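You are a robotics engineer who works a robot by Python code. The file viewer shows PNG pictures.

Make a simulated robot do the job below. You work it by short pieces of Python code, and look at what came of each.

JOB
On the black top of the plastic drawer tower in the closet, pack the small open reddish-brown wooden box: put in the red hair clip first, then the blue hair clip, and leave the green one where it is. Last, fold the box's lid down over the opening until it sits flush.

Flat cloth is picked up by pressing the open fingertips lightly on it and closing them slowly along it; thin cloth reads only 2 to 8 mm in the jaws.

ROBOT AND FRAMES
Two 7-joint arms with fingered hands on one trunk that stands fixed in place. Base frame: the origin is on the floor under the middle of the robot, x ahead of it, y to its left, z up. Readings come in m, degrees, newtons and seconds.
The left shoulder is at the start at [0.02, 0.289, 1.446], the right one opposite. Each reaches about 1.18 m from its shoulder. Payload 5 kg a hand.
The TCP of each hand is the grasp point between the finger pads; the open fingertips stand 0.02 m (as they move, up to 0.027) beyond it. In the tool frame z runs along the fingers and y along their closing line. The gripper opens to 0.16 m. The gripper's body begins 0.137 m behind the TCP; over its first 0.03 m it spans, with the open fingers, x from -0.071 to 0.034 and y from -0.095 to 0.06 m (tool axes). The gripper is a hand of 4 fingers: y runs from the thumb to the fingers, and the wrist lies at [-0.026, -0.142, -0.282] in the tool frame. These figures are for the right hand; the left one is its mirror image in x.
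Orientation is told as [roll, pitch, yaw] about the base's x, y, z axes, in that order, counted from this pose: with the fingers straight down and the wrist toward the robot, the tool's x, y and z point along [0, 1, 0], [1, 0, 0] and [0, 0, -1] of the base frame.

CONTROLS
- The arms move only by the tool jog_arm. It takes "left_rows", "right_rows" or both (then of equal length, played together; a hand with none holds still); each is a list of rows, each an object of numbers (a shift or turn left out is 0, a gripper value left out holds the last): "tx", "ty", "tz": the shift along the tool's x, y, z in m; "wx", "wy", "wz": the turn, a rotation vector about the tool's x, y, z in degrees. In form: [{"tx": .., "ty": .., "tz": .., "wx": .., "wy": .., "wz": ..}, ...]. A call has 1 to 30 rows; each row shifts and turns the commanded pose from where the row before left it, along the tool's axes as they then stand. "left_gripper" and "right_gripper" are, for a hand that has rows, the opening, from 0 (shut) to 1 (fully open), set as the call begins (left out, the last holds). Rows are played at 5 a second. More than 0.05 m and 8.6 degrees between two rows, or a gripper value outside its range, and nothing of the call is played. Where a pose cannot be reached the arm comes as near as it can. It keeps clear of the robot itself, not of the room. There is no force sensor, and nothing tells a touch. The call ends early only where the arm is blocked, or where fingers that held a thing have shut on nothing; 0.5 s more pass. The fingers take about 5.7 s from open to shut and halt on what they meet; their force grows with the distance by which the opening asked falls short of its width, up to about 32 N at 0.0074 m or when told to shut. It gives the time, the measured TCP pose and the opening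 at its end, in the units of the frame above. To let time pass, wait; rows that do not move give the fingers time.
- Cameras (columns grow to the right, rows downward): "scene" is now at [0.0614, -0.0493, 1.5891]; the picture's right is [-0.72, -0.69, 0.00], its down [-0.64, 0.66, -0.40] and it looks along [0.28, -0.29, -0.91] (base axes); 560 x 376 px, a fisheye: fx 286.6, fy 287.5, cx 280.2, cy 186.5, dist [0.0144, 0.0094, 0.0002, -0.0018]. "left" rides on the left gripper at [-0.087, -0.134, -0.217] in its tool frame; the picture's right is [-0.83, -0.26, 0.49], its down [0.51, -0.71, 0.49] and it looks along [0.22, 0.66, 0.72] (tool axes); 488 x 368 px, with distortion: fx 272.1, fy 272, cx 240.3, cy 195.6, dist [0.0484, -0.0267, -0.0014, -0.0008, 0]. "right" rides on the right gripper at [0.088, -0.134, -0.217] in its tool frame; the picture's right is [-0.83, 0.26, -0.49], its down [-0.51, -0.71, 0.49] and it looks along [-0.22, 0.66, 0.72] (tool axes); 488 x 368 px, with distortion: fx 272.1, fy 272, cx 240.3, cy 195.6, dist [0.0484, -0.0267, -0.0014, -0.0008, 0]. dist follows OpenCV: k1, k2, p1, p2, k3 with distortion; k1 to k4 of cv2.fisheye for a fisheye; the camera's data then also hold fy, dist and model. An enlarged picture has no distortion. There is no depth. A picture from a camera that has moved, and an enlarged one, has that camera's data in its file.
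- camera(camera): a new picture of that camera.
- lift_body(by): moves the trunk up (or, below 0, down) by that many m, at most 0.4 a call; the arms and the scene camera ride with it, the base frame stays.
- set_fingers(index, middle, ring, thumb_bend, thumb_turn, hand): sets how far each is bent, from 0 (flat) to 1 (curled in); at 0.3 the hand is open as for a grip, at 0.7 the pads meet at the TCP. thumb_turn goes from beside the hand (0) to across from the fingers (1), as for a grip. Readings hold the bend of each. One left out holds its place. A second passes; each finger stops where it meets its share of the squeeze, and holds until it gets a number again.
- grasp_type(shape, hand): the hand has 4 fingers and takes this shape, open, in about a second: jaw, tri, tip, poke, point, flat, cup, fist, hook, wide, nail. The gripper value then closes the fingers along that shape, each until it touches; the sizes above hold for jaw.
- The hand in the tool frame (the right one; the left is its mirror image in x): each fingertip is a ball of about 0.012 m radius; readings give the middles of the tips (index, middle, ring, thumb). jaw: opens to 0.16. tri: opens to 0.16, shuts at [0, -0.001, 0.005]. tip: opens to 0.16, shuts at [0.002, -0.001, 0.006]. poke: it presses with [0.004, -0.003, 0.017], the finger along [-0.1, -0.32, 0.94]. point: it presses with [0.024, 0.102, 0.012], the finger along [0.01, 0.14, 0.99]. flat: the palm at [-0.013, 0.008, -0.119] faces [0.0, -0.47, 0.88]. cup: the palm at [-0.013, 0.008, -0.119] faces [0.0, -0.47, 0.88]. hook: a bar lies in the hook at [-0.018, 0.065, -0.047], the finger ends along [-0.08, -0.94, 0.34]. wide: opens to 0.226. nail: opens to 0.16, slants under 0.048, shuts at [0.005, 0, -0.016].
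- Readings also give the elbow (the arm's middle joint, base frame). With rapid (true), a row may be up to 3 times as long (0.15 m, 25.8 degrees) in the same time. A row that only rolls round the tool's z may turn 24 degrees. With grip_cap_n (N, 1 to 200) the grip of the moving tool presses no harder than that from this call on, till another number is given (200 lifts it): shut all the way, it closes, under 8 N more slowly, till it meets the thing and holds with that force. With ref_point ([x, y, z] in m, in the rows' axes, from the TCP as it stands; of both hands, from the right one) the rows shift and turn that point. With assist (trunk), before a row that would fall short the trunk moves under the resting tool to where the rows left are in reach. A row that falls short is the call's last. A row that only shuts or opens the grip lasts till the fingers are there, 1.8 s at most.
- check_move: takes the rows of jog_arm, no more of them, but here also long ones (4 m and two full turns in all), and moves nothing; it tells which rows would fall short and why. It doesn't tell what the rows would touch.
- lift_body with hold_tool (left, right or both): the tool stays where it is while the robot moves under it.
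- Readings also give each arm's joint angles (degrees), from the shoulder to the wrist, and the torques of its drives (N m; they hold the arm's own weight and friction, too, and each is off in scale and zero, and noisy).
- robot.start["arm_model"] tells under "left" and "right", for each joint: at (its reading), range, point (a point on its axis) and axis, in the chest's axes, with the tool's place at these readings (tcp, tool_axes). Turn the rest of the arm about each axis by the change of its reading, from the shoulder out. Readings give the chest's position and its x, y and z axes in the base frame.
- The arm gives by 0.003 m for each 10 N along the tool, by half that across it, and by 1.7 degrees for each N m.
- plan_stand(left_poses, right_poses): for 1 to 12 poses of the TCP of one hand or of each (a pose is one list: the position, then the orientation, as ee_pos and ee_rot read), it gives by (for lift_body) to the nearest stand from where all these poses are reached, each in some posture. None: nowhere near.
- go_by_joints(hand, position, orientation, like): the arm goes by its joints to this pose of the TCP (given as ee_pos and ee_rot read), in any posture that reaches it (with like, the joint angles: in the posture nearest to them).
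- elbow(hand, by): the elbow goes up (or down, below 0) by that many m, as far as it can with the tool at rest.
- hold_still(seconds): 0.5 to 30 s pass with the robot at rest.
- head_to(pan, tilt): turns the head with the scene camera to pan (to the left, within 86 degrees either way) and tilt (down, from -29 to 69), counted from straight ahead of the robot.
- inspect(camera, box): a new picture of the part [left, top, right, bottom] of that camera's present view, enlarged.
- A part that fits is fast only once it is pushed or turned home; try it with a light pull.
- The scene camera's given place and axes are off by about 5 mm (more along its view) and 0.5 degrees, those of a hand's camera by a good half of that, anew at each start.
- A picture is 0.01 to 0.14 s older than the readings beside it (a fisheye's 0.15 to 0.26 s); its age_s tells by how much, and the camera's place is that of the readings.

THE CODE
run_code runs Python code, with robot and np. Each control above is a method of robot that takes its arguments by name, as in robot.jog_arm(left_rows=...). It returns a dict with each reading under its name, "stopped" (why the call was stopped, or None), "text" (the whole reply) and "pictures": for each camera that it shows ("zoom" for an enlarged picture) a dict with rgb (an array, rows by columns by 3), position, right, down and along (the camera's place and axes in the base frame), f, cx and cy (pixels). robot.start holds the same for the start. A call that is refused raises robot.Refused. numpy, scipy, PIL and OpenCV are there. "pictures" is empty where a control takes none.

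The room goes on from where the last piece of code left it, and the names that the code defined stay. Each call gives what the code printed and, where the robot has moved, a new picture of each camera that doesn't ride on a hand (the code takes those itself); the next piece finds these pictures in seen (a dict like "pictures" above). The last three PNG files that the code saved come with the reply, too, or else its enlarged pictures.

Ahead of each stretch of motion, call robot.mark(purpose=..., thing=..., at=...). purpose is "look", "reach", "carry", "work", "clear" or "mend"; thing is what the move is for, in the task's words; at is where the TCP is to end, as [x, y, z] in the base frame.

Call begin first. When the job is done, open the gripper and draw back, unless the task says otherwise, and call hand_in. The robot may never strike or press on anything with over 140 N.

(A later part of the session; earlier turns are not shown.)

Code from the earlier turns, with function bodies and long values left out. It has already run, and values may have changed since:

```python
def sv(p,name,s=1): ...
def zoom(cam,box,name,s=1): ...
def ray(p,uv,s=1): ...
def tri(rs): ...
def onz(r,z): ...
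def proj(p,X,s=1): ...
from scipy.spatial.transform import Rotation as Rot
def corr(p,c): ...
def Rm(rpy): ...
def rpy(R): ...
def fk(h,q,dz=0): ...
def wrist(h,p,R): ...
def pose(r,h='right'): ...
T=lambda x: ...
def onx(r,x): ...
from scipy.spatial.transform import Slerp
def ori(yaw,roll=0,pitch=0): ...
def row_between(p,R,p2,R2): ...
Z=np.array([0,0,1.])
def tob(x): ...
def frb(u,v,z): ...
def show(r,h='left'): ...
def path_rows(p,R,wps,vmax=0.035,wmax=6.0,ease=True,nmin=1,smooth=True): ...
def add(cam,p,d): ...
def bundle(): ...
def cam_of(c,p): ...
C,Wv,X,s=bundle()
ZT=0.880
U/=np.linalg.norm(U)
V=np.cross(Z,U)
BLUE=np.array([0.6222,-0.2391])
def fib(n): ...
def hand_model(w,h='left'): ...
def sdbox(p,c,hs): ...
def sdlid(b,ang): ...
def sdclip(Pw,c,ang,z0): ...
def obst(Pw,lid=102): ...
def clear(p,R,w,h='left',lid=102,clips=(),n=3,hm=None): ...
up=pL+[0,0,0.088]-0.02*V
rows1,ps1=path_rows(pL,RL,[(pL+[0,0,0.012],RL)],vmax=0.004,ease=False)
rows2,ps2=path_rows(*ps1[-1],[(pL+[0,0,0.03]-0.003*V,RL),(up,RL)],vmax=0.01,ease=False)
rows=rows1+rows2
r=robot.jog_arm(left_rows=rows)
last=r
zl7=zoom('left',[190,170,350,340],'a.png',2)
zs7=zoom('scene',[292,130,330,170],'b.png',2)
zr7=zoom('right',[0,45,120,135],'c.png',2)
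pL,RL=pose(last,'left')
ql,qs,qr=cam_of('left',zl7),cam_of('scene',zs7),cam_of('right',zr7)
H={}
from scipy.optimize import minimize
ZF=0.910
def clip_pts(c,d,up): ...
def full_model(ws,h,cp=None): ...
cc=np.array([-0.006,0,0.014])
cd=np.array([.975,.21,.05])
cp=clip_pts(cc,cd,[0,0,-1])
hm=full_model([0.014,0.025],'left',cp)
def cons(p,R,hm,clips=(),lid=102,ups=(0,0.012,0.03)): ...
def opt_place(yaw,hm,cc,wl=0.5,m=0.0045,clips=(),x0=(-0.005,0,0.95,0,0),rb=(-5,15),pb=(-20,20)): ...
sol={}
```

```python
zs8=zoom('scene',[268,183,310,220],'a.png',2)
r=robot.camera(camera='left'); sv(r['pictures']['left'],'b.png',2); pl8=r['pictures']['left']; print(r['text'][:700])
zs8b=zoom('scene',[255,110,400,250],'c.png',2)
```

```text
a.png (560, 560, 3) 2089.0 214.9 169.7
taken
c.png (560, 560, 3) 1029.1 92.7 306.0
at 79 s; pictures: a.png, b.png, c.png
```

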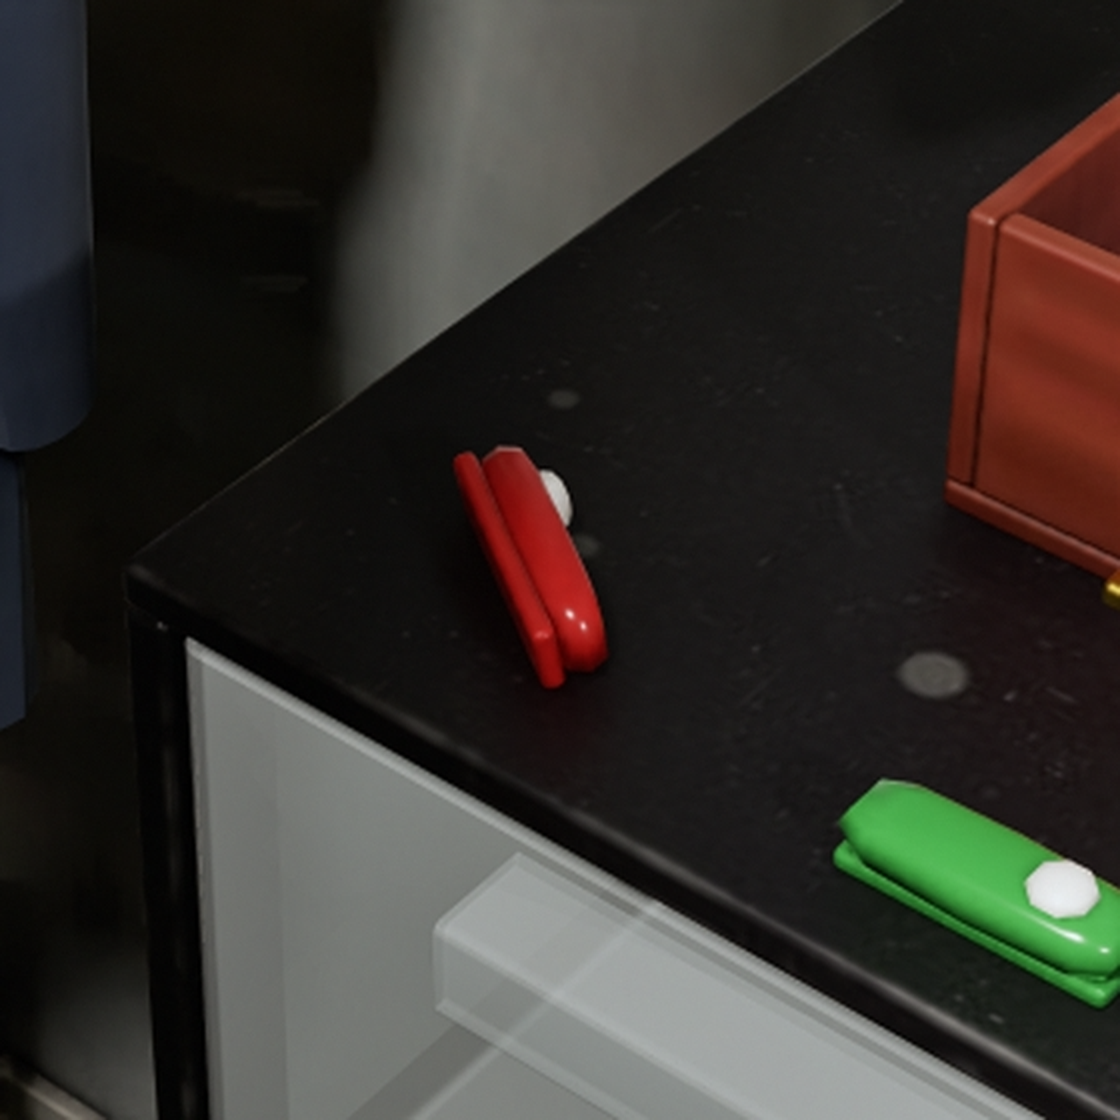

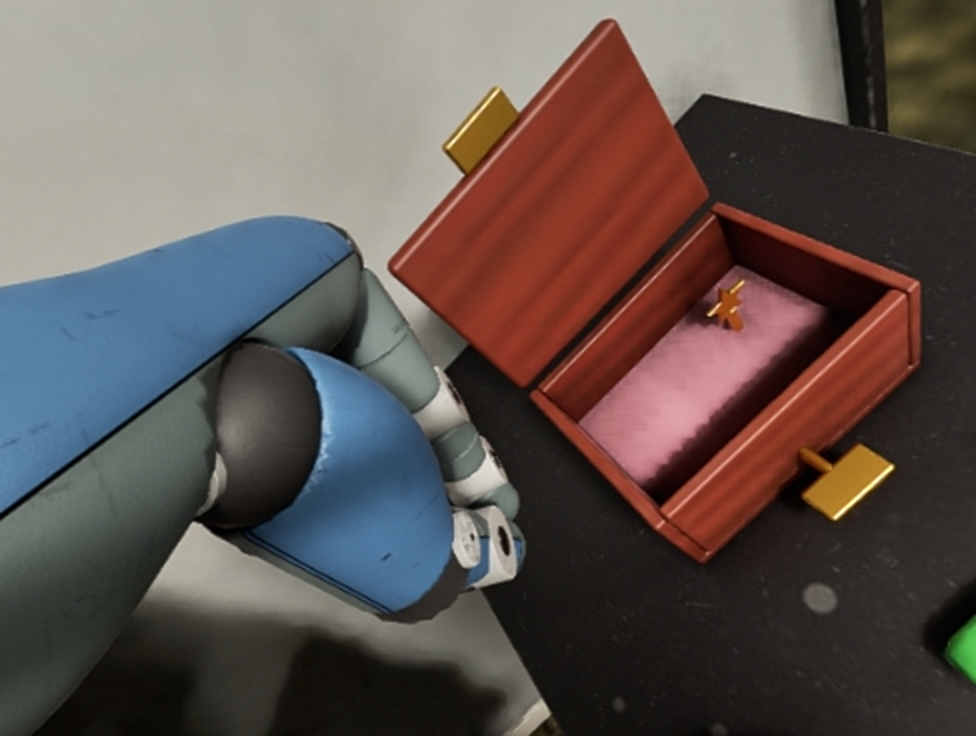

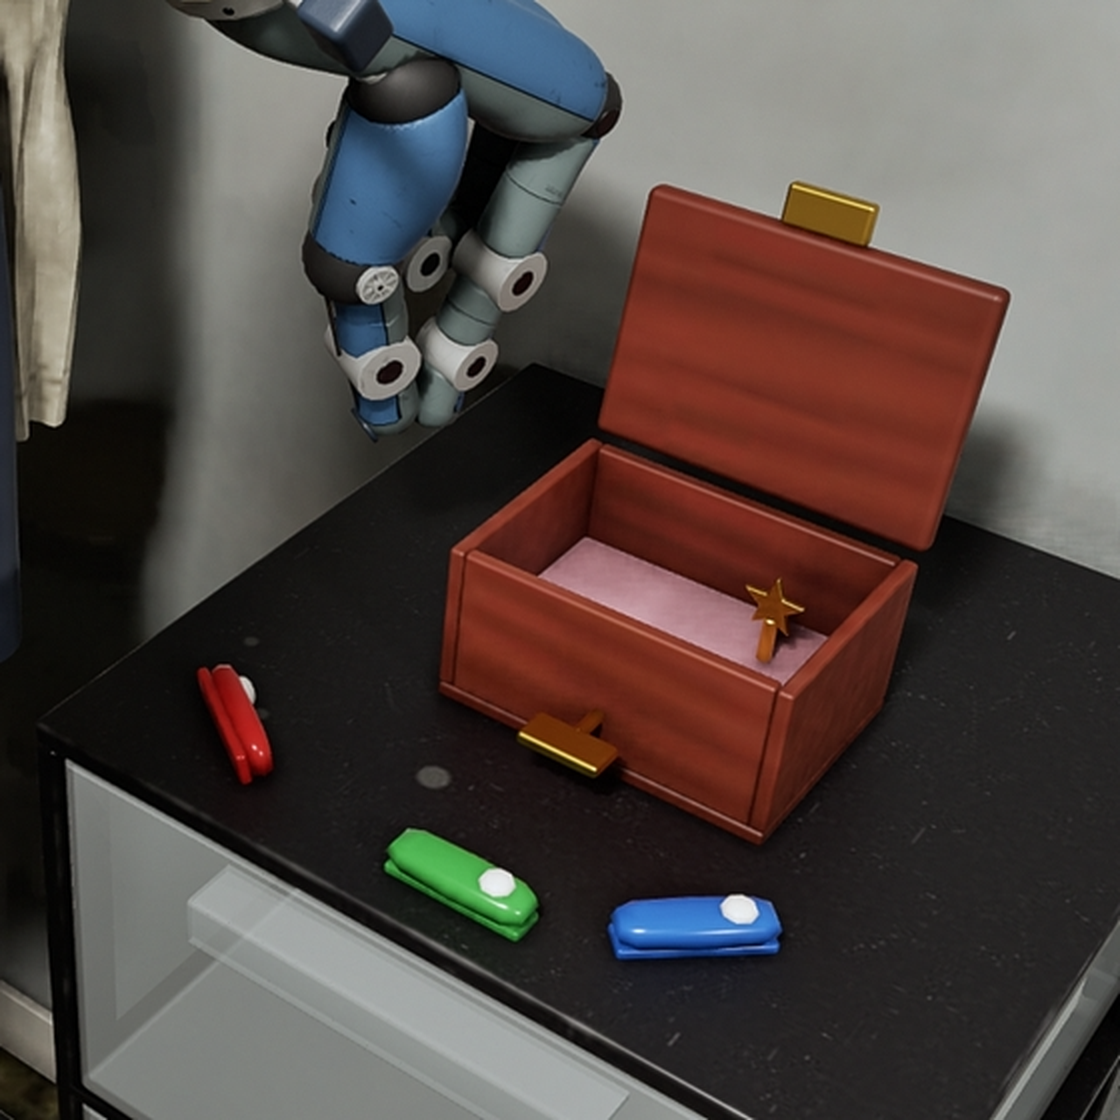

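```python
q=cam_of('scene',zs8)
a=onz(ray(q,(552,684),2),ZT+0.0015); print('bottom near',a)
o,d=ray(q,(543,635),2); t=((a-o)[:2]@d[:2])/(d[:2]@d[:2]); b=o+d*t; print('top near',b)
c=onz(ray(q,(466,457),2),b[2]); print('top far',c,np.linalg.norm(c-b),np.degrees(np.arctan2(*(c-b)[[1,0]])))
print('pearl',onz(ray(q,(553,497),2),ZT+0.009))
ang=np.arctan2(*(c-b)[[1,0]]); dR=np.array([np.cos(ang),np.sin(ang)]); nR=np.array([dR[1],-dR[0]])
RED=((b+c)/2)[:2]+0.005*nR; print(RED,tob(np.append(RED,0)))
yawR=np.degrees(ang)-90
Rg=Rm([0,2,yawR]); pg=np.append(RED,0.9025)
print(clear(pg,Rg,0.037),np.linalg.norm(wrist('left',pg,Rg)-[0.021,0.2894,1.246]),tob(wrist('left',pg,Rg)))
```

```text
bottom near [ 0.7235 -0.0866  0.8815]
top near [ 0.7238 -0.0847  0.8941]
top far [ 0.7809 -0.0752  0.8941] 0.0579559756034171 9.44088510286685
pearl [ 0.7725 -0.0923  0.889 ]
[ 0.7532 -0.0849] [-0.1219 -0.1318  0.    ]
[(0.0177, 'F', 'iPIP'), (0.0177, 'L', 'iPIP'), (0.057, 'key', 'iDIP')] 0.7762743342592595 [-0.2197 -0.2243  1.1893]
at 79 s; pictures: none, as the robot has not moved
```

```python
pL,RL=pose(last,'left')
pg=np.array([0.754,-0.0852,0.9025])
rows,poses=path_rows(pL,RL,[(pL-0.07*V-0.004*Z,Rm([3,1,-70])),(pg+0.035*Z,Rg)],vmax=0.018)
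print(len(rows),min(clear(q,Q,0.037)[0] for q,Q in poses)); ck=robot.check_move(left_rows=rows)['text']; print(ck)
assert ck.startswith('every')
robot.mark(purpose='mend',thing='red hair clip',at=[float(a) for a in pg])
r=robot.jog_arm(left_rows=rows,left_gripper=0.2); last=r; show(r)
zl9=zoom('left',[200,190,360,340],'a.png',2)
zs9=zoom('scene',[268,183,310,220],'b.png',2)
```

```text
10 (0.0243, 'F', 'iDIP')
every row is in reach
left fingertips at the last pose, as now bent (base frame): [[0.75, -0.091, 0.93], [0.769, -0.079, 1.02], [0.798, -0.071, 1.032], [0.752, -0.068, 0.934]]
t 84.0
stopped None
left_ee_pos [0.7542, -0.084, 0.9364]
left_ee_rot [0.2, 2.1, -80.4]
left_gripper_width 0.0325
left_bend [0.59, 0.93, 0.95, 0.61, 1.0]
left_fingertips [[-0.0017, 0.0323, 0.0078], [0.0157, -0.006, -0.0739], [0.045, -0.0112, -0.0867], [0.0004, -0.03, 0.0048]]
left_joint angles [116.2, -3.1, 30.7, 64.2, 9.1, -40.0, -73.3]
left_joint torques [50.58, 9.37, 12.79, -16.87, 2.21, 0.49, -0.06]
left_elbow [0.4326, 0.248, 1.4179]
chest position [0.0093, -0.0026, 1.2456]
a.png (372, 488, 3) 682.0 145.4 13.8
b.png (560, 560, 3) 2089.0 214.9 169.7
at 86 s; pictures: scene, a.png, b.png
```

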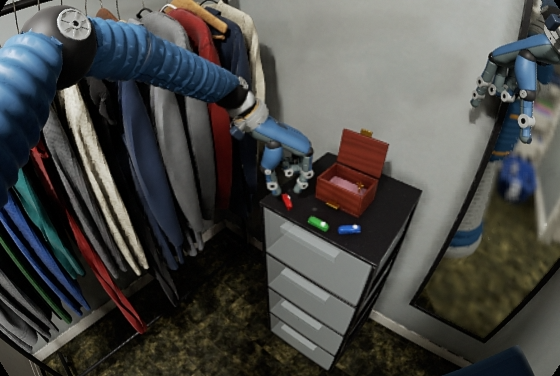

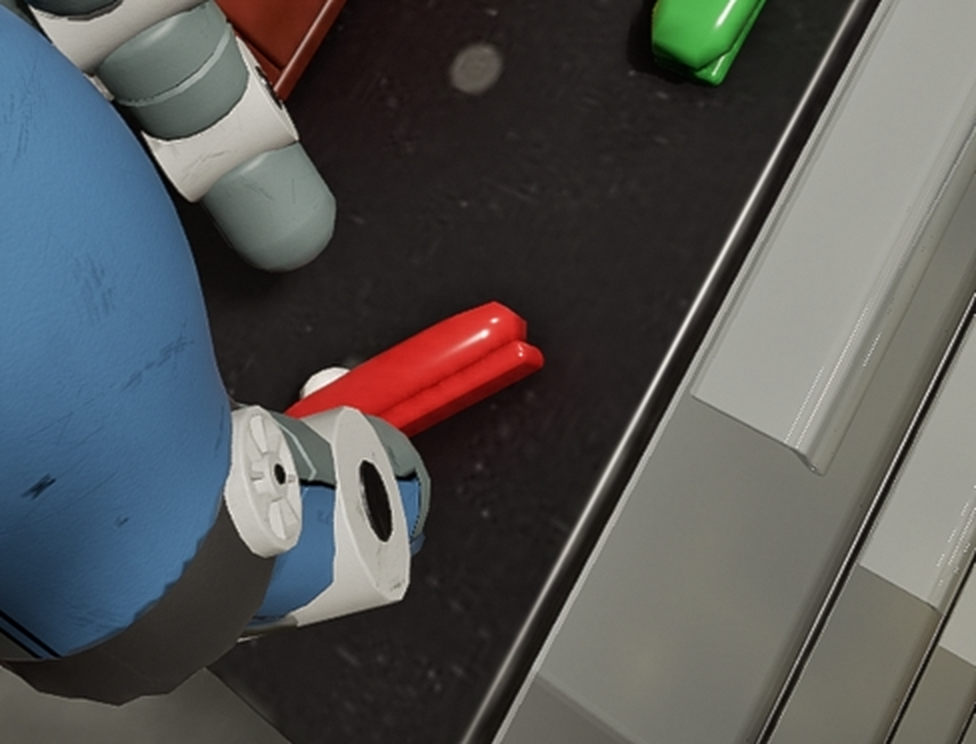

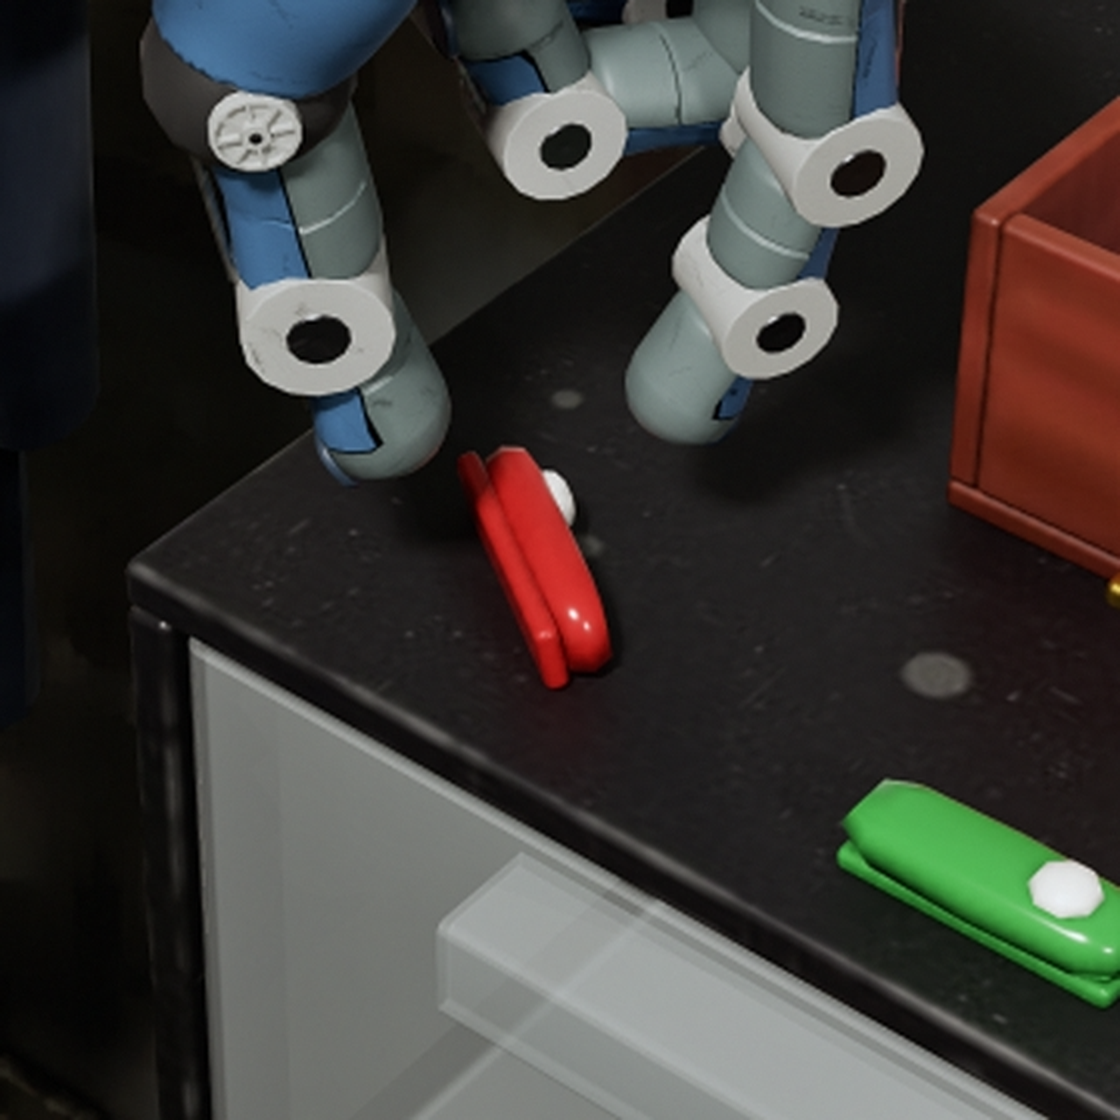

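```python
pL,RL=pose(last,'left')
ql,qs=cam_of('left',zl9),cam_of('scene',zs9)
print('spot',onz(ray(ql,(476,68),2),ZT),onz(ray(qs,(937,675),2),ZT),X['spotbig'])
G={}
for n,a_,b_ in [('topnear',(523,348),(546,635)),('botnear',(539,360),(556,683)),('pearl',(326,386),(557,497)),('itip',(284,219),(682,388)),('tIP',(375,501),(318,339))]:
    x,e=tri([ray(ql,a_,2),ray(qs,b_,2)]); G[n]=x; print(n,x,RL.T@(x-pL),e)
far=onz(ray(qs,(470,457),2),G['topnear'][2]); print(far,np.linalg.norm(far-G['topnear']),np.degrees(np.arctan2(*(far-G['topnear'])[[1,0]])))
```

```text
spot [ 0.7217 -0.1619  0.88  ] [ 0.721  -0.1623  0.88  ] [ 0.7214 -0.1613  0.8803]
topnear [ 0.7235 -0.0845  0.8944] [-0.0305 -0.0031  0.042 ] [0.0002, 0.0002]
botnear [ 0.7246 -0.0866  0.8807] [-0.0298 -0.0004  0.0557] [0.0004, 0.0004]
pearl [ 0.7706 -0.0921  0.8905] [0.0147 0.0124 0.0455] [0.0002, 0.0002]
itip [ 0.7581 -0.1149  0.9264] [-0.0014  0.0314  0.0089] [0.0003, 0.0003]
tIP [ 0.7331 -0.0419  0.9621] [-0.0137 -0.046  -0.0241] [0.0002, 0.0002]
[ 0.7807 -0.0754  0.8944] 0.0579741018500697 9.055771417301578
at 86 s; pictures: none, as the robot has not moved
```

```python
Rg=Rm([0,1.2,-80.8]); pg=np.array([0.7535,-0.0853,0.9014])
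rows,poses=path_rows(pL,RL,[(pg,Rg)],vmax=0.011)
r=robot.jog_arm(left_rows=rows); last=r; show(r)
pL,RL=pose(last,'left')
zs9=zoom('scene',[268,183,310,220],'b.png',2)
cc=np.array([-0.001,0,0.012]); cp=np.vstack([clip_pts(cc,[1,0,0],[0,1,0]),clip_pts(cc,[1,0,0],[0,0,1])])
hm=full_model([0.012,0.024],'left',cp)
for yaw in (0,5,10,15):
    p,R=opt_place(yaw,hm,cc,m=0.005,rb=(-3,8),pb=(-22,20)); sol[yaw]=(p,R); b=tob(p+R@cc)
    ck=robot.check_move(left_rows=[row_between(pL,RL,p,R)])['text'].split('\n')[0]
    print(yaw,p,rpy(R).round(1),'clip',b,'drop %.4f'%(b[2]-0.0085-ZF),clear(p,R,0,hm=hm,n=4),ck[:150])
```

```text
t 89.3
stopped None
left_ee_pos [0.7535, -0.0854, 0.9028]
left_ee_rot [-0.2, 1.1, -81.0]
left_gripper_width 0.0329
left_bend [0.59, 0.93, 0.95, 0.61, 1.0]
left_fingertips [[-0.0016, 0.0324, 0.0074], [0.0157, -0.006, -0.0739], [0.045, -0.0112, -0.0867], [0.0004, -0.03, 0.0048]]
left_joint angles [112.8, -2.5, 31.5, 63.4, 8.8, -38.5, -75.4]
left_joint torques [49.51, 8.74, 12.76, -15.77, 2.14, 0.46, -0.09]
left_elbow [0.4411, 0.2546, 1.391]
chest position [0.0093, -0.0027, 1.2456]
b.png (560, 560, 3) 2089.0 214.9 169.7
0 [ 0.7688 -0.2467  0.9451] [8.  0.6 0. ] clip [-0.0193 -0.0066  0.9331] drop 0.0146 [(0.005, 'B', 'iDIP'), (0.005, 'F', 'tIP'), (0.005, 'L', 'iDIP'), (0.0057, 'lid', 'iPIP')] every row is in reach
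5 [ 0.762  -0.2483  0.9383] [ 4.1 11.9  5. ] clip [-0.011  -0.0112  0.9265] drop 0.0080 [(0.005, 'F', 'tIP'), (0.005, 'L', 'iDIP'), (0.005, 'lid', 'iPIP'), (0.009, 'B', 'imid')] left hand would fall short: row 1 (row 1: joint 2 at its end (1 is at the shoulder); short by 0.004 m and 2.0 degrees; no clear posture reaches the la
10 [ 0.7662 -0.2556  0.9346] [ 0.3  8.9 10. ] clip [-0.0086 -0.0019  0.9228] drop 0.0043 [(0.005, 'B', 'iDIP'), (0.005, 'F', 'tIP'), (0.005, 'L', 'iDIP'), (0.0051, 'lid', 'iPIP')] every row is in reach
15 [ 0.771  -0.2572  0.9346] [ 0.5 -6.7 15. ] clip [-0.0138  0.0045  0.9227] drop 0.0042 [(0.005, 'L', 'iDIP'), (0.0051, 'F', 'tIP'), (0.0057, 'B', 'iDIP'), (0.0086, 'star', 'tIP')] every row is in reach
at 94 s; pictures: scene, b.png
```

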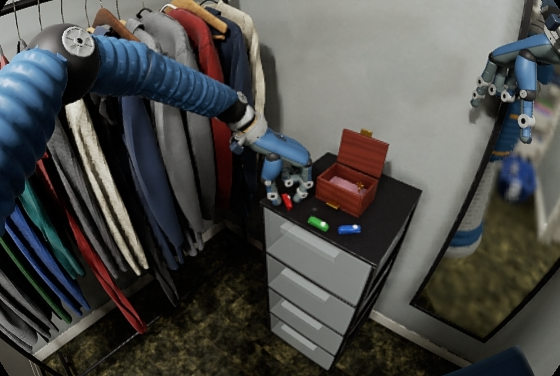

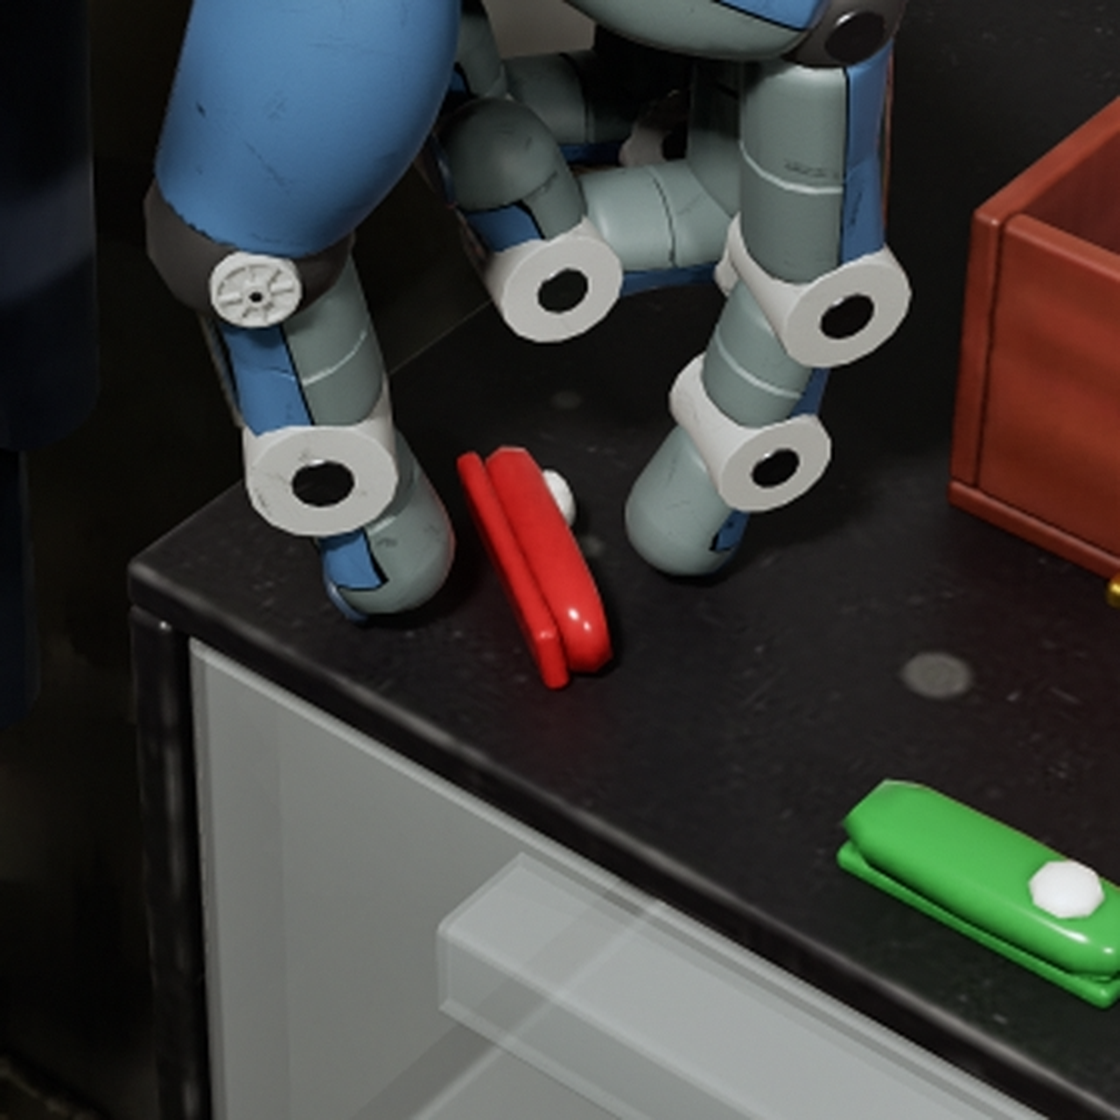

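```python
for yaw in (5,10,15,20):
    p,R=opt_place(yaw,hm,cc,m=0.005,rb=(-3,10),pb=(-25,-15),x0=(-0.025,0.008,0.95,3,-20),wl=0.7); sol[yaw]=(p,R); b=tob(p+R@cc)
    ck=robot.check_move(left_rows=[row_between(pL,RL,p,R)])['text'].split('\n')[0]
    print(yaw,p,rpy(R).round(1),'clip',b,'drop %.4f'%(b[2]-0.0085-ZF),clear(p,R,0,hm=hm,n=4),ck[:150])
    red_in=((p+R@cc)[:2],yaw+90,ZF)
    for y2 in (0,10):
        p2,R2=opt_place(y2,hm,cc,m=0.005,rb=(-10,5),pb=(-10,10),x0=(0,0,0.95,0,0),wl=-0.3,clips=[red_in]); b=tob(p2+R2@cc)
        print('    blue',rpy(R2).round(1),b,'drop %.4f'%(b[2]-0.0085-ZF))
```

```text
5 [ 0.7883 -0.2483  0.9414] [ 10.  -24.3   5. ] clip [-0.036   0.0112  0.9305] drop 0.0120 [(0.005, 'B', 'iDIP'), (0.005, 'F', 'tIP'), (0.005, 'L', 'idist'), (0.0108, 'lid', 'iDIP')] every row is in reach
    blue [ 5.   0.3 -0. ] [-0.009  -0.0058  0.9342] drop 0.0157
    blue [  5. -10.  10.] [-0.0039  0.0053  0.9326] drop 0.0141
10 [ 0.7857 -0.2488  0.9404] [ 10.  -21.6  10. ] clip [-0.0336  0.0089  0.9293] drop 0.0108 [(0.005, 'B', 'iDIP'), (0.005, 'L', 'idist'), (0.0074, 'F', 'tIP'), (0.0126, 'lid', 'iPIP')] every row is in reach
    blue [5.  0.2 0. ] [-0.009  -0.0058  0.9342] drop 0.0157
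    blue [  5. -10.  10.] [-0.0039  0.0053  0.9326] drop 0.0141
15 [ 0.7852 -0.2502  0.9406] [ 10.  -22.1  15. ] clip [-0.0325  0.0093  0.9295] drop 0.0110 [(0.005, 'L', 'idist'), (0.0064, 'B', 'iDIP'), (0.009, 'star', 'tIP'), (0.0122, 'F', 'tIP')] left hand would fall short: row 1 (row 1: joint 2 at its end (1 is at the shoulder); short by 0.009 m and 5.0 degrees; no clear posture reaches the la
    blue [5.  0.2 0. ] [-0.009  -0.0058  0.9342] drop 0.0157
    blue [-0.8 -7.3 10. ] [-0.0034  0.0062  0.933 ] drop 0.0145
20 [ 0.783  -0.2497  0.9407] [ 10.  -22.5  20. ] clip [-0.0315  0.007   0.9296] drop 0.0111 [(0.005, 'L', 'idist'), (0.0074, 'star', 'tprox'), (0.0102, 'B', 'iDIP'), (0.0133, 'R', 'tmeta')] left hand would fall short: row 1 (row 1: joint 2 at its end (1 is at the shoulder); short by 0.014 m and 9.0 degrees; no clear posture reaches the la
    blue [5.  0.2 0. ] [-0.0091 -0.0056  0.9342] drop 0.0157
    blue [  5. -10.  10.] [-0.0039  0.0053  0.9326] drop 0.0141
at 101 s; pictures: scene
```

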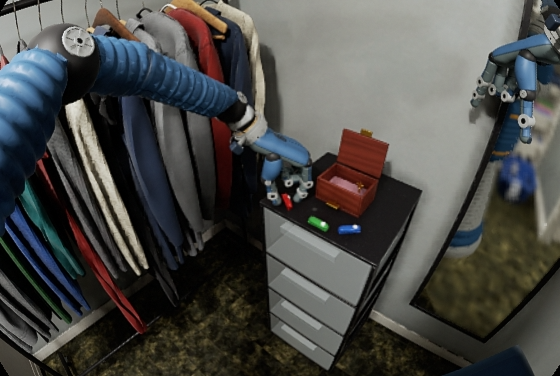

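```python
pp,Rp=sol[5]
sl=Slerp([0,1],Rot.from_matrix([RL,Rp])); S=lambda t: sl(t).as_matrix()
hov=pp+0.045*Z
rows1,ps1=path_rows(pL,RL,[(pL+[0,0,0.012],RL)],vmax=0.0061,ease=False)
dxy=(hov-pL)*[1,1,0]
rows2,ps2=path_rows(*ps1[-1],[(pL+0.03*dxy+0.045*Z,S(0.08)),(pL+0.25*dxy+0.097*Z,S(0.35)),(pL+0.75*dxy+0.102*Z-0.006*V,S(0.8)),(hov,Rp)],vmax=0.02,wmax=6.3)
rows=rows1+rows2
cl=[clear(q,Q,0,hm=hm)[0] for q,Q in ps1+ps2]; print(len(rows),sorted(cl)[:3])
ck=robot.check_move(left_rows=rows+[row_between(hov,Rp,pp,Rp)])['text']; print(ck)
assert ck.startswith('every') and min(cl)[0]>0.008
robot.mark(purpose='mend',thing='red hair clip',at=[float(a) for a in pL])
r=robot.jog_arm(left_rows=[dict(tz=0.0)]*9,left_gripper=0.0,grip_cap_n=4); last=r; show(r)
ft=np.array(r['left_fingertips']); gap=np.linalg.norm(ft[0]-ft[3]); print('gap',gap)
if 0.034<gap<0.043:
    robot.mark(purpose='carry',thing='red hair clip',at=[float(a) for a in pp])
    r=robot.jog_arm(left_rows=rows); last=r; show(r)
    ft=np.array(r['left_fingertips']); print('gap',np.linalg.norm(ft[0]-ft[3]))
zl10=zoom('left',[170,150,400,368],'a.png',2)
zr10=zoom('right',[0,80,150,220],'c.png',2)
```

```text
20 [(0.0143, 'B', 'clip'), (0.0199, 'B', 'clip'), (0.0216, 'F', 'tdist')]
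every row is in reach
left fingertips at the last pose, as now bent (base frame): [[0.82, -0.247, 0.947], [0.752, -0.25, 1.007], [0.738, -0.224, 1.021], [0.764, -0.25, 0.924]]
t 106.3
stopped None
left_ee_pos [0.7545, -0.0843, 0.9037]
left_ee_rot [-0.1, 1.1, -80.9]
left_gripper_width 0.006
left_bend [0.65, 0.98, 1.0, 0.68, 1.0]
left_fingertips [[-0.0033, 0.0177, 0.0071], [0.0149, -0.005, -0.0858], [0.0447, -0.0089, -0.0981], [-0.0002, -0.0192, 0.0048]]
left_joint angles [112.9, -2.4, 31.5, 63.6, 8.9, -38.4, -75.4]
left_joint torques [49.2, 8.28, 12.05, -15.44, 1.99, 0.38, -0.11]
left_elbow [0.4428, 0.251, 1.3912]
chest position [0.009, -0.0027, 1.2456]
gap 0.03710134768441708
t 112.5
stopped None
left_ee_pos [0.7884, -0.249, 0.9847]
left_ee_rot [10.0, -24.3, 4.8]
left_gripper_width 0.006
left_bend [0.65, 0.98, 1.0, 0.68, 1.0]
left_fingertips [[-0.0033, 0.0177, 0.0071], [0.0149, -0.005, -0.0858], [0.0447, -0.0089, -0.0981], [-0.0002, -0.0192, 0.0048]]
left_joint angles [102.0, -22.6, 64.7, 60.8, 52.0, 81.3, -82.5]
left_joint torques [44.51, 8.74, 14.63, -10.21, -4.35, 0.94, 0.07]
left_elbow [0.4135, 0.0874, 1.3136]
chest position [0.0079, -0.0053, 1.2449]
gap 0.03710134768441708
a.png (372, 488, 3) 469.6 168.1 78.4
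c.png (372, 488, 3) 732.2 677.4 306.8
at 114 s; pictures: scene, a.png, c.png
```

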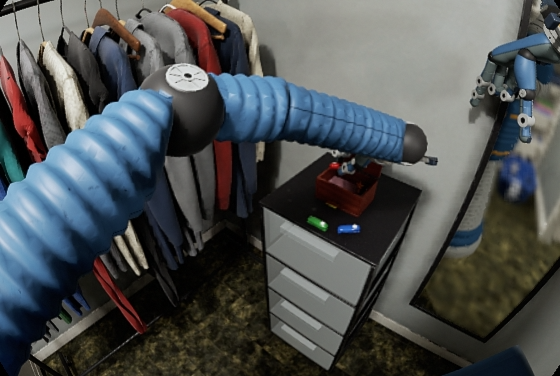

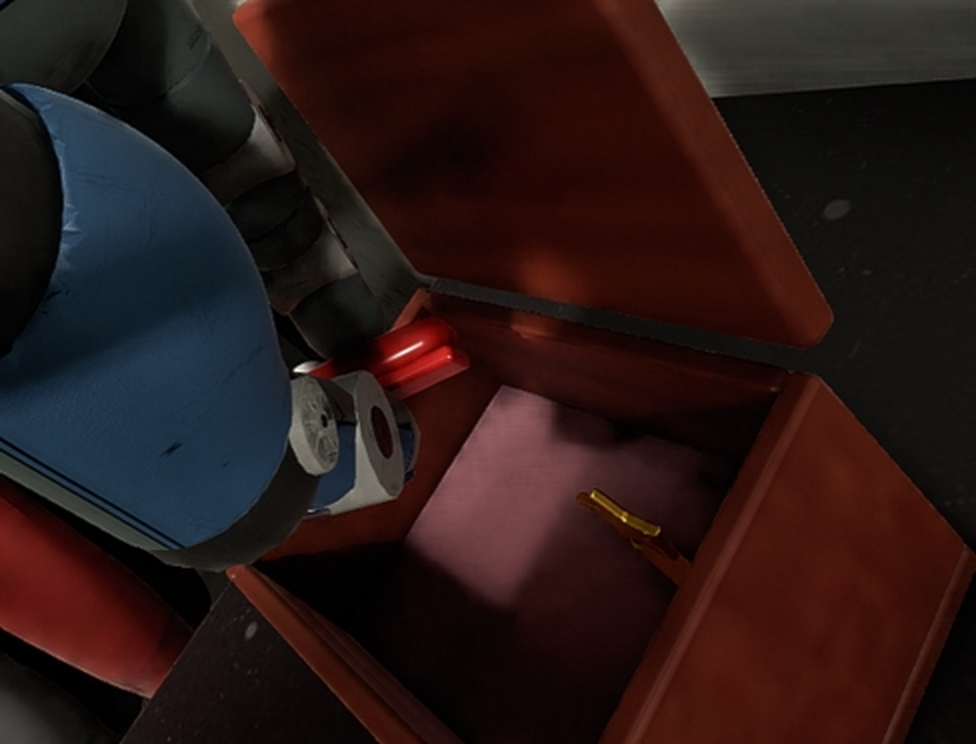

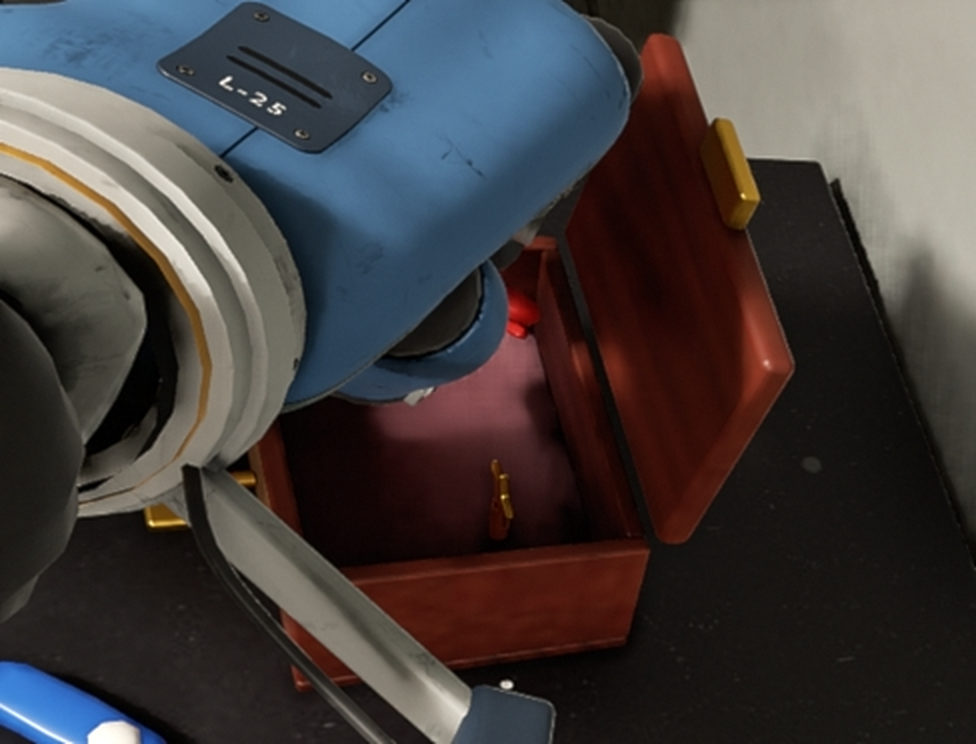

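```python
pL,RL=pose(last,'left')
rows,poses=path_rows(pL,RL,[(pp,Rp)],vmax=0.011)
r=robot.jog_arm(left_rows=rows); last=r; show(r)
if np.linalg.norm(np.array(r['left_ee_pos'])-pp)<0.006:
    robot.mark(purpose='clear',thing='red hair clip',at=[float(a) for a in pp+0.055*Z])
    r=robot.jog_arm(left_rows=[dict(tz=0.0)]*3,left_gripper=0.12); last=r; show(r)
zl10=zoom('left',[170,150,400,368],'a.png',2)
zr10=zoom('right',[0,80,150,220],'c.png',2)
```

```text
t 117.9
stopped None
left_ee_pos [0.7897, -0.2481, 0.943]
left_ee_rot [10.2, -24.7, 5.0]
left_gripper_width 0.006
left_bend [0.65, 0.98, 1.0, 0.68, 1.0]
left_fingertips [[-0.0033, 0.0177, 0.0071], [0.0149, -0.005, -0.0858], [0.0447, -0.0089, -0.0981], [-0.0002, -0.0192, 0.0048]]
left_joint angles [95.7, -22.7, 65.9, 59.1, 45.2, 82.4, -82.1]
left_joint torques [44.53, 6.11, 15.28, -8.2, -4.51, 0.98, 0.17]
left_elbow [0.4187, 0.088, 1.271]
chest position [0.0088, -0.0044, 1.2454]
t 119.8
stopped None
left_ee_pos [0.7897, -0.248, 0.9428]
left_ee_rot [10.1, -24.7, 5.0]
left_gripper_width 0.0203
left_bend [0.64, 0.93, 0.95, 0.65, 1.0]
left_fingertips [[-0.0031, 0.0222, 0.0069], [0.0159, -0.0064, -0.0742], [0.0455, -0.0109, -0.0873], [-0.0004, -0.0243, 0.0037]]
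left_joint angles [95.7, -22.7, 65.9, 59.1, 45.2, 82.4, -82.1]
left_joint torques [44.09, 5.69, 14.6, -8.48, -4.48, 1.1, 0.1]
left_elbow [0.4208, 0.0887, 1.2694]
chest position [0.0088, -0.0044, 1.2454]
a.png (372, 488, 3) 469.6 168.1 78.4
c.png (372, 488, 3) 732.2 677.4 306.8
at 122 s; pictures: scene, a.png, c.png
```

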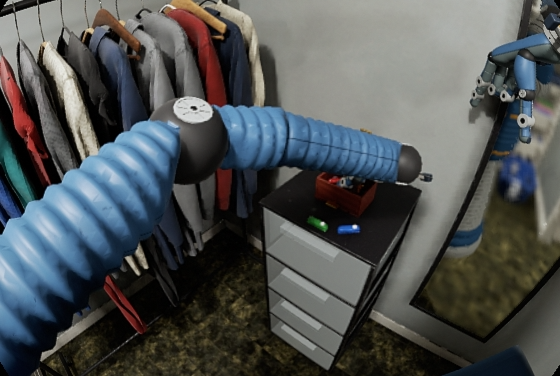

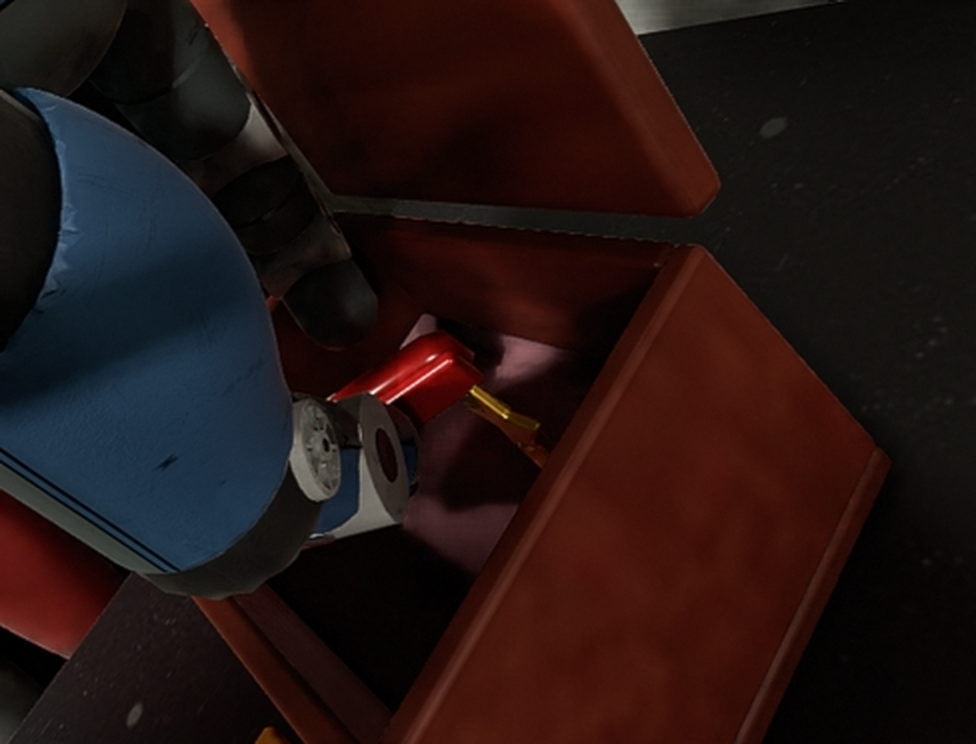

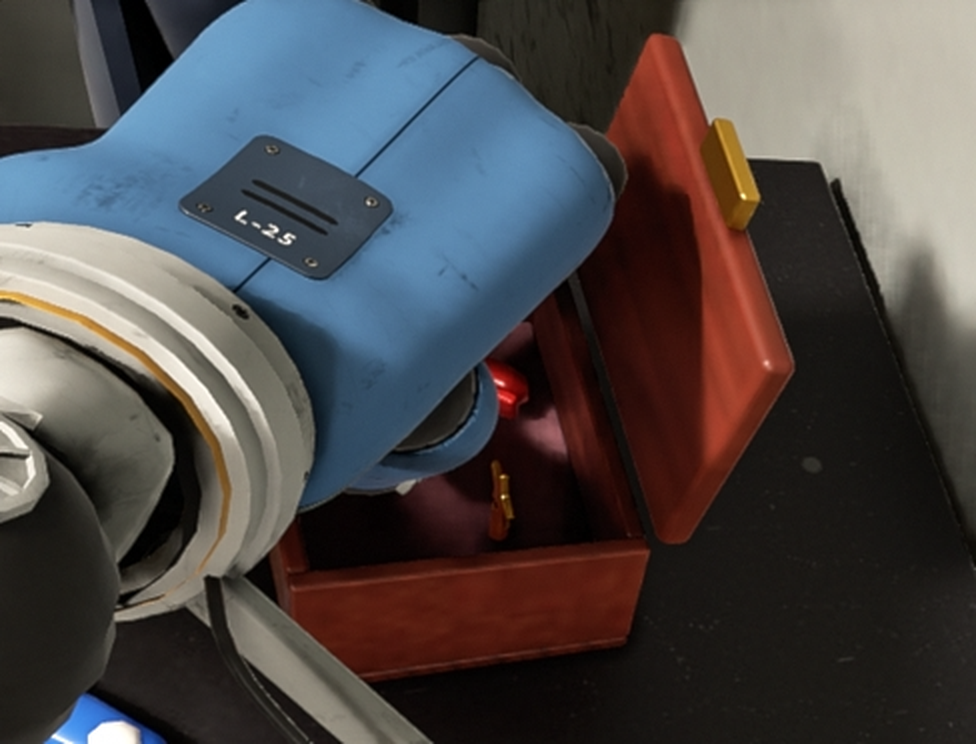

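```python
pL,RL=pose(last,'left')
green=((0.6535,-0.159),44.7,ZT)
for roll in (0,-4,-8,-12,-16):
    R=Rm([roll,1.2,-1.8]); p=np.append(BLUE,0.896)-R@[-0.0015,-0.0005,0.0058]
    print(roll,p,clear(p,R,0.037,clips=[green],n=4),robot.check_move(left_rows=[row_between(pL,RL,p,R)])['text'].split('\n')[0])
```

```text
0 [ 0.6229 -0.2376  0.9018] [(-0.0039, 'F', 'iPIP'), (0.0113, 'R', 'iPIP'), (0.0117, 'key', 'iDIP'), (0.0443, 'clip0', 'idist')] every row is in reach
-4 [ 0.6229 -0.2372  0.9017] [(-0.0032, 'F', 'iPIP'), (0.0106, 'key', 'iDIP'), (0.0148, 'R', 'iPIP'), (0.0443, 'clip0', 'idist')] every row is in reach
-8 [ 0.6229 -0.2368  0.9015] [(-0.0005, 'F', 'iPIP'), (0.0093, 'key', 'iDIP'), (0.0174, 'R', 'iDIP'), (0.0399, 'clip0', 'ring')] every row is in reach
-12 [ 0.6229 -0.2364  0.9013] [(0.0023, 'F', 'iPIP'), (0.0081, 'key', 'iDIP'), (0.0183, 'R', 'iDIP'), (0.0342, 'clip0', 'ring')] every row is in reach
-16 [ 0.6229 -0.2361  0.9012] [(0.0052, 'F', 'iPIP'), (0.0071, 'key', 'iDIP'), (0.0194, 'R', 'iDIP'), (0.0284, 'clip0', 'ring')] every row is in reach
at 125 s; pictures: scene
```

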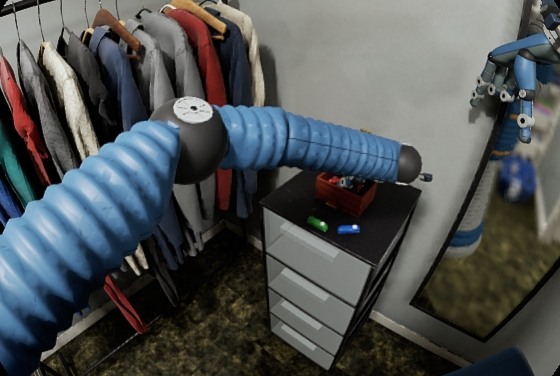

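```python
Rg=Rm([-14,1.2,-1.8]); pg=np.append(BLUE,0.8965)-Rg@[-0.0015,-0.0005,0.0058]
hmo=full_model([0.024],'left')
print(pg,clear(pg,Rg,0.028,clips=[green]))
sl=Slerp([0,1],Rot.from_matrix([RL,Rg])); S=lambda t: sl(t).as_matrix()
hov=pg+[-0.006,0.002,0.034]
wps=[(pL+0.03*Z+0.002*U,RL),(np.array([0.765,-0.246,0.999]),S(0.15)),(np.array([0.655,-0.236,0.997]),S(0.7)),(np.array([0.619,-0.234,0.972]),S(0.92)),(hov,Rg)]
rows,poses=path_rows(pL,RL,wps,vmax=0.018)
cl=[clear(q,Q,0,hm=hmo)[0] for q,Q in poses]; print(len(rows),cl)
ck=robot.check_move(left_rows=rows+[row_between(hov,Rg,pg,Rg)])['text']; print(ck)
assert ck.startswith('every') and min(cl[3:])[0]>0.007
robot.mark(purpose='reach',thing='blue hair clip',at=[float(a) for a in pg])
r=robot.jog_arm(left_rows=rows); last=r; show(r)
zl11=zoom('left',[190,170,370,345],'a.png',2)
zs11=zoom('scene',[305,165,390,245],'b.png',2)
zr11=zoom('right',[0,80,150,250],'c.png',2)
```

```text
[ 0.6229 -0.2363  0.9018] [(0.0055, 'F', 'iPIP'), (0.0104, 'key', 'iDIP'), (0.0193, 'R', 'iDIP')]
17 [(0.0047, 'L', 'idist'), (0.009, 'L', 'idist'), (0.0186, 'lid', 'iDIP'), (0.0279, 'F', 'tdist'), (0.0243, 'F', 'tdist'), (0.0195, 'F', 'tdist'), (0.0186, 'F', 'tdist'), (0.0204, 'F', 'tdist'), (0.027, 'F', 'tdist'), (0.0289, 'F', 'idist'), (0.0303, 'F', 'idist'), (0.0329, 'F', 'idist'), (0.0346, 'F', 'idist'), (0.0339, 'F', 'iDIP'), (0.0242, 'F', 'iDIP'), (0.0197, 'F', 'iDIP'), (0.0195, 'F', 'iDIP')]
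every row is in reach
left fingertips at the last pose, as now bent (base frame): [[0.644, -0.242, 0.896], [0.618, -0.203, 0.97], [0.614, -0.172, 0.976], [0.598, -0.237, 0.899]]
t 131.8
stopped None
left_ee_pos [0.6157, -0.2349, 0.9371]
left_ee_rot [-14.0, 1.3, -1.6]
left_gripper_width 0.0203
left_bend [0.64, 0.93, 0.95, 0.65, 1.0]
left_fingertips [[-0.0031, 0.0222, 0.0069], [0.0159, -0.0064, -0.0742], [0.0455, -0.0109, -0.0873], [-0.0004, -0.0243, 0.0037]]
left_joint angles [94.4, 2.7, 81.2, 97.1, 54.8, 72.9, -73.8]
left_joint torques [41.5, 3.39, 24.78, -2.67, -3.22, -0.99, -0.08]
left_elbow [0.4657, 0.2773, 1.2737]
chest position [0.0086, -0.0029, 1.2459]
a.png (372, 488, 3) 584.0 159.8 54.8
b.png (560, 560, 3) 1745.7 -151.5 159.3
c.png (372, 488, 3) 602.7 557.6 252.5
at 135 s; pictures: scene, a.png, b.png, c.png
```

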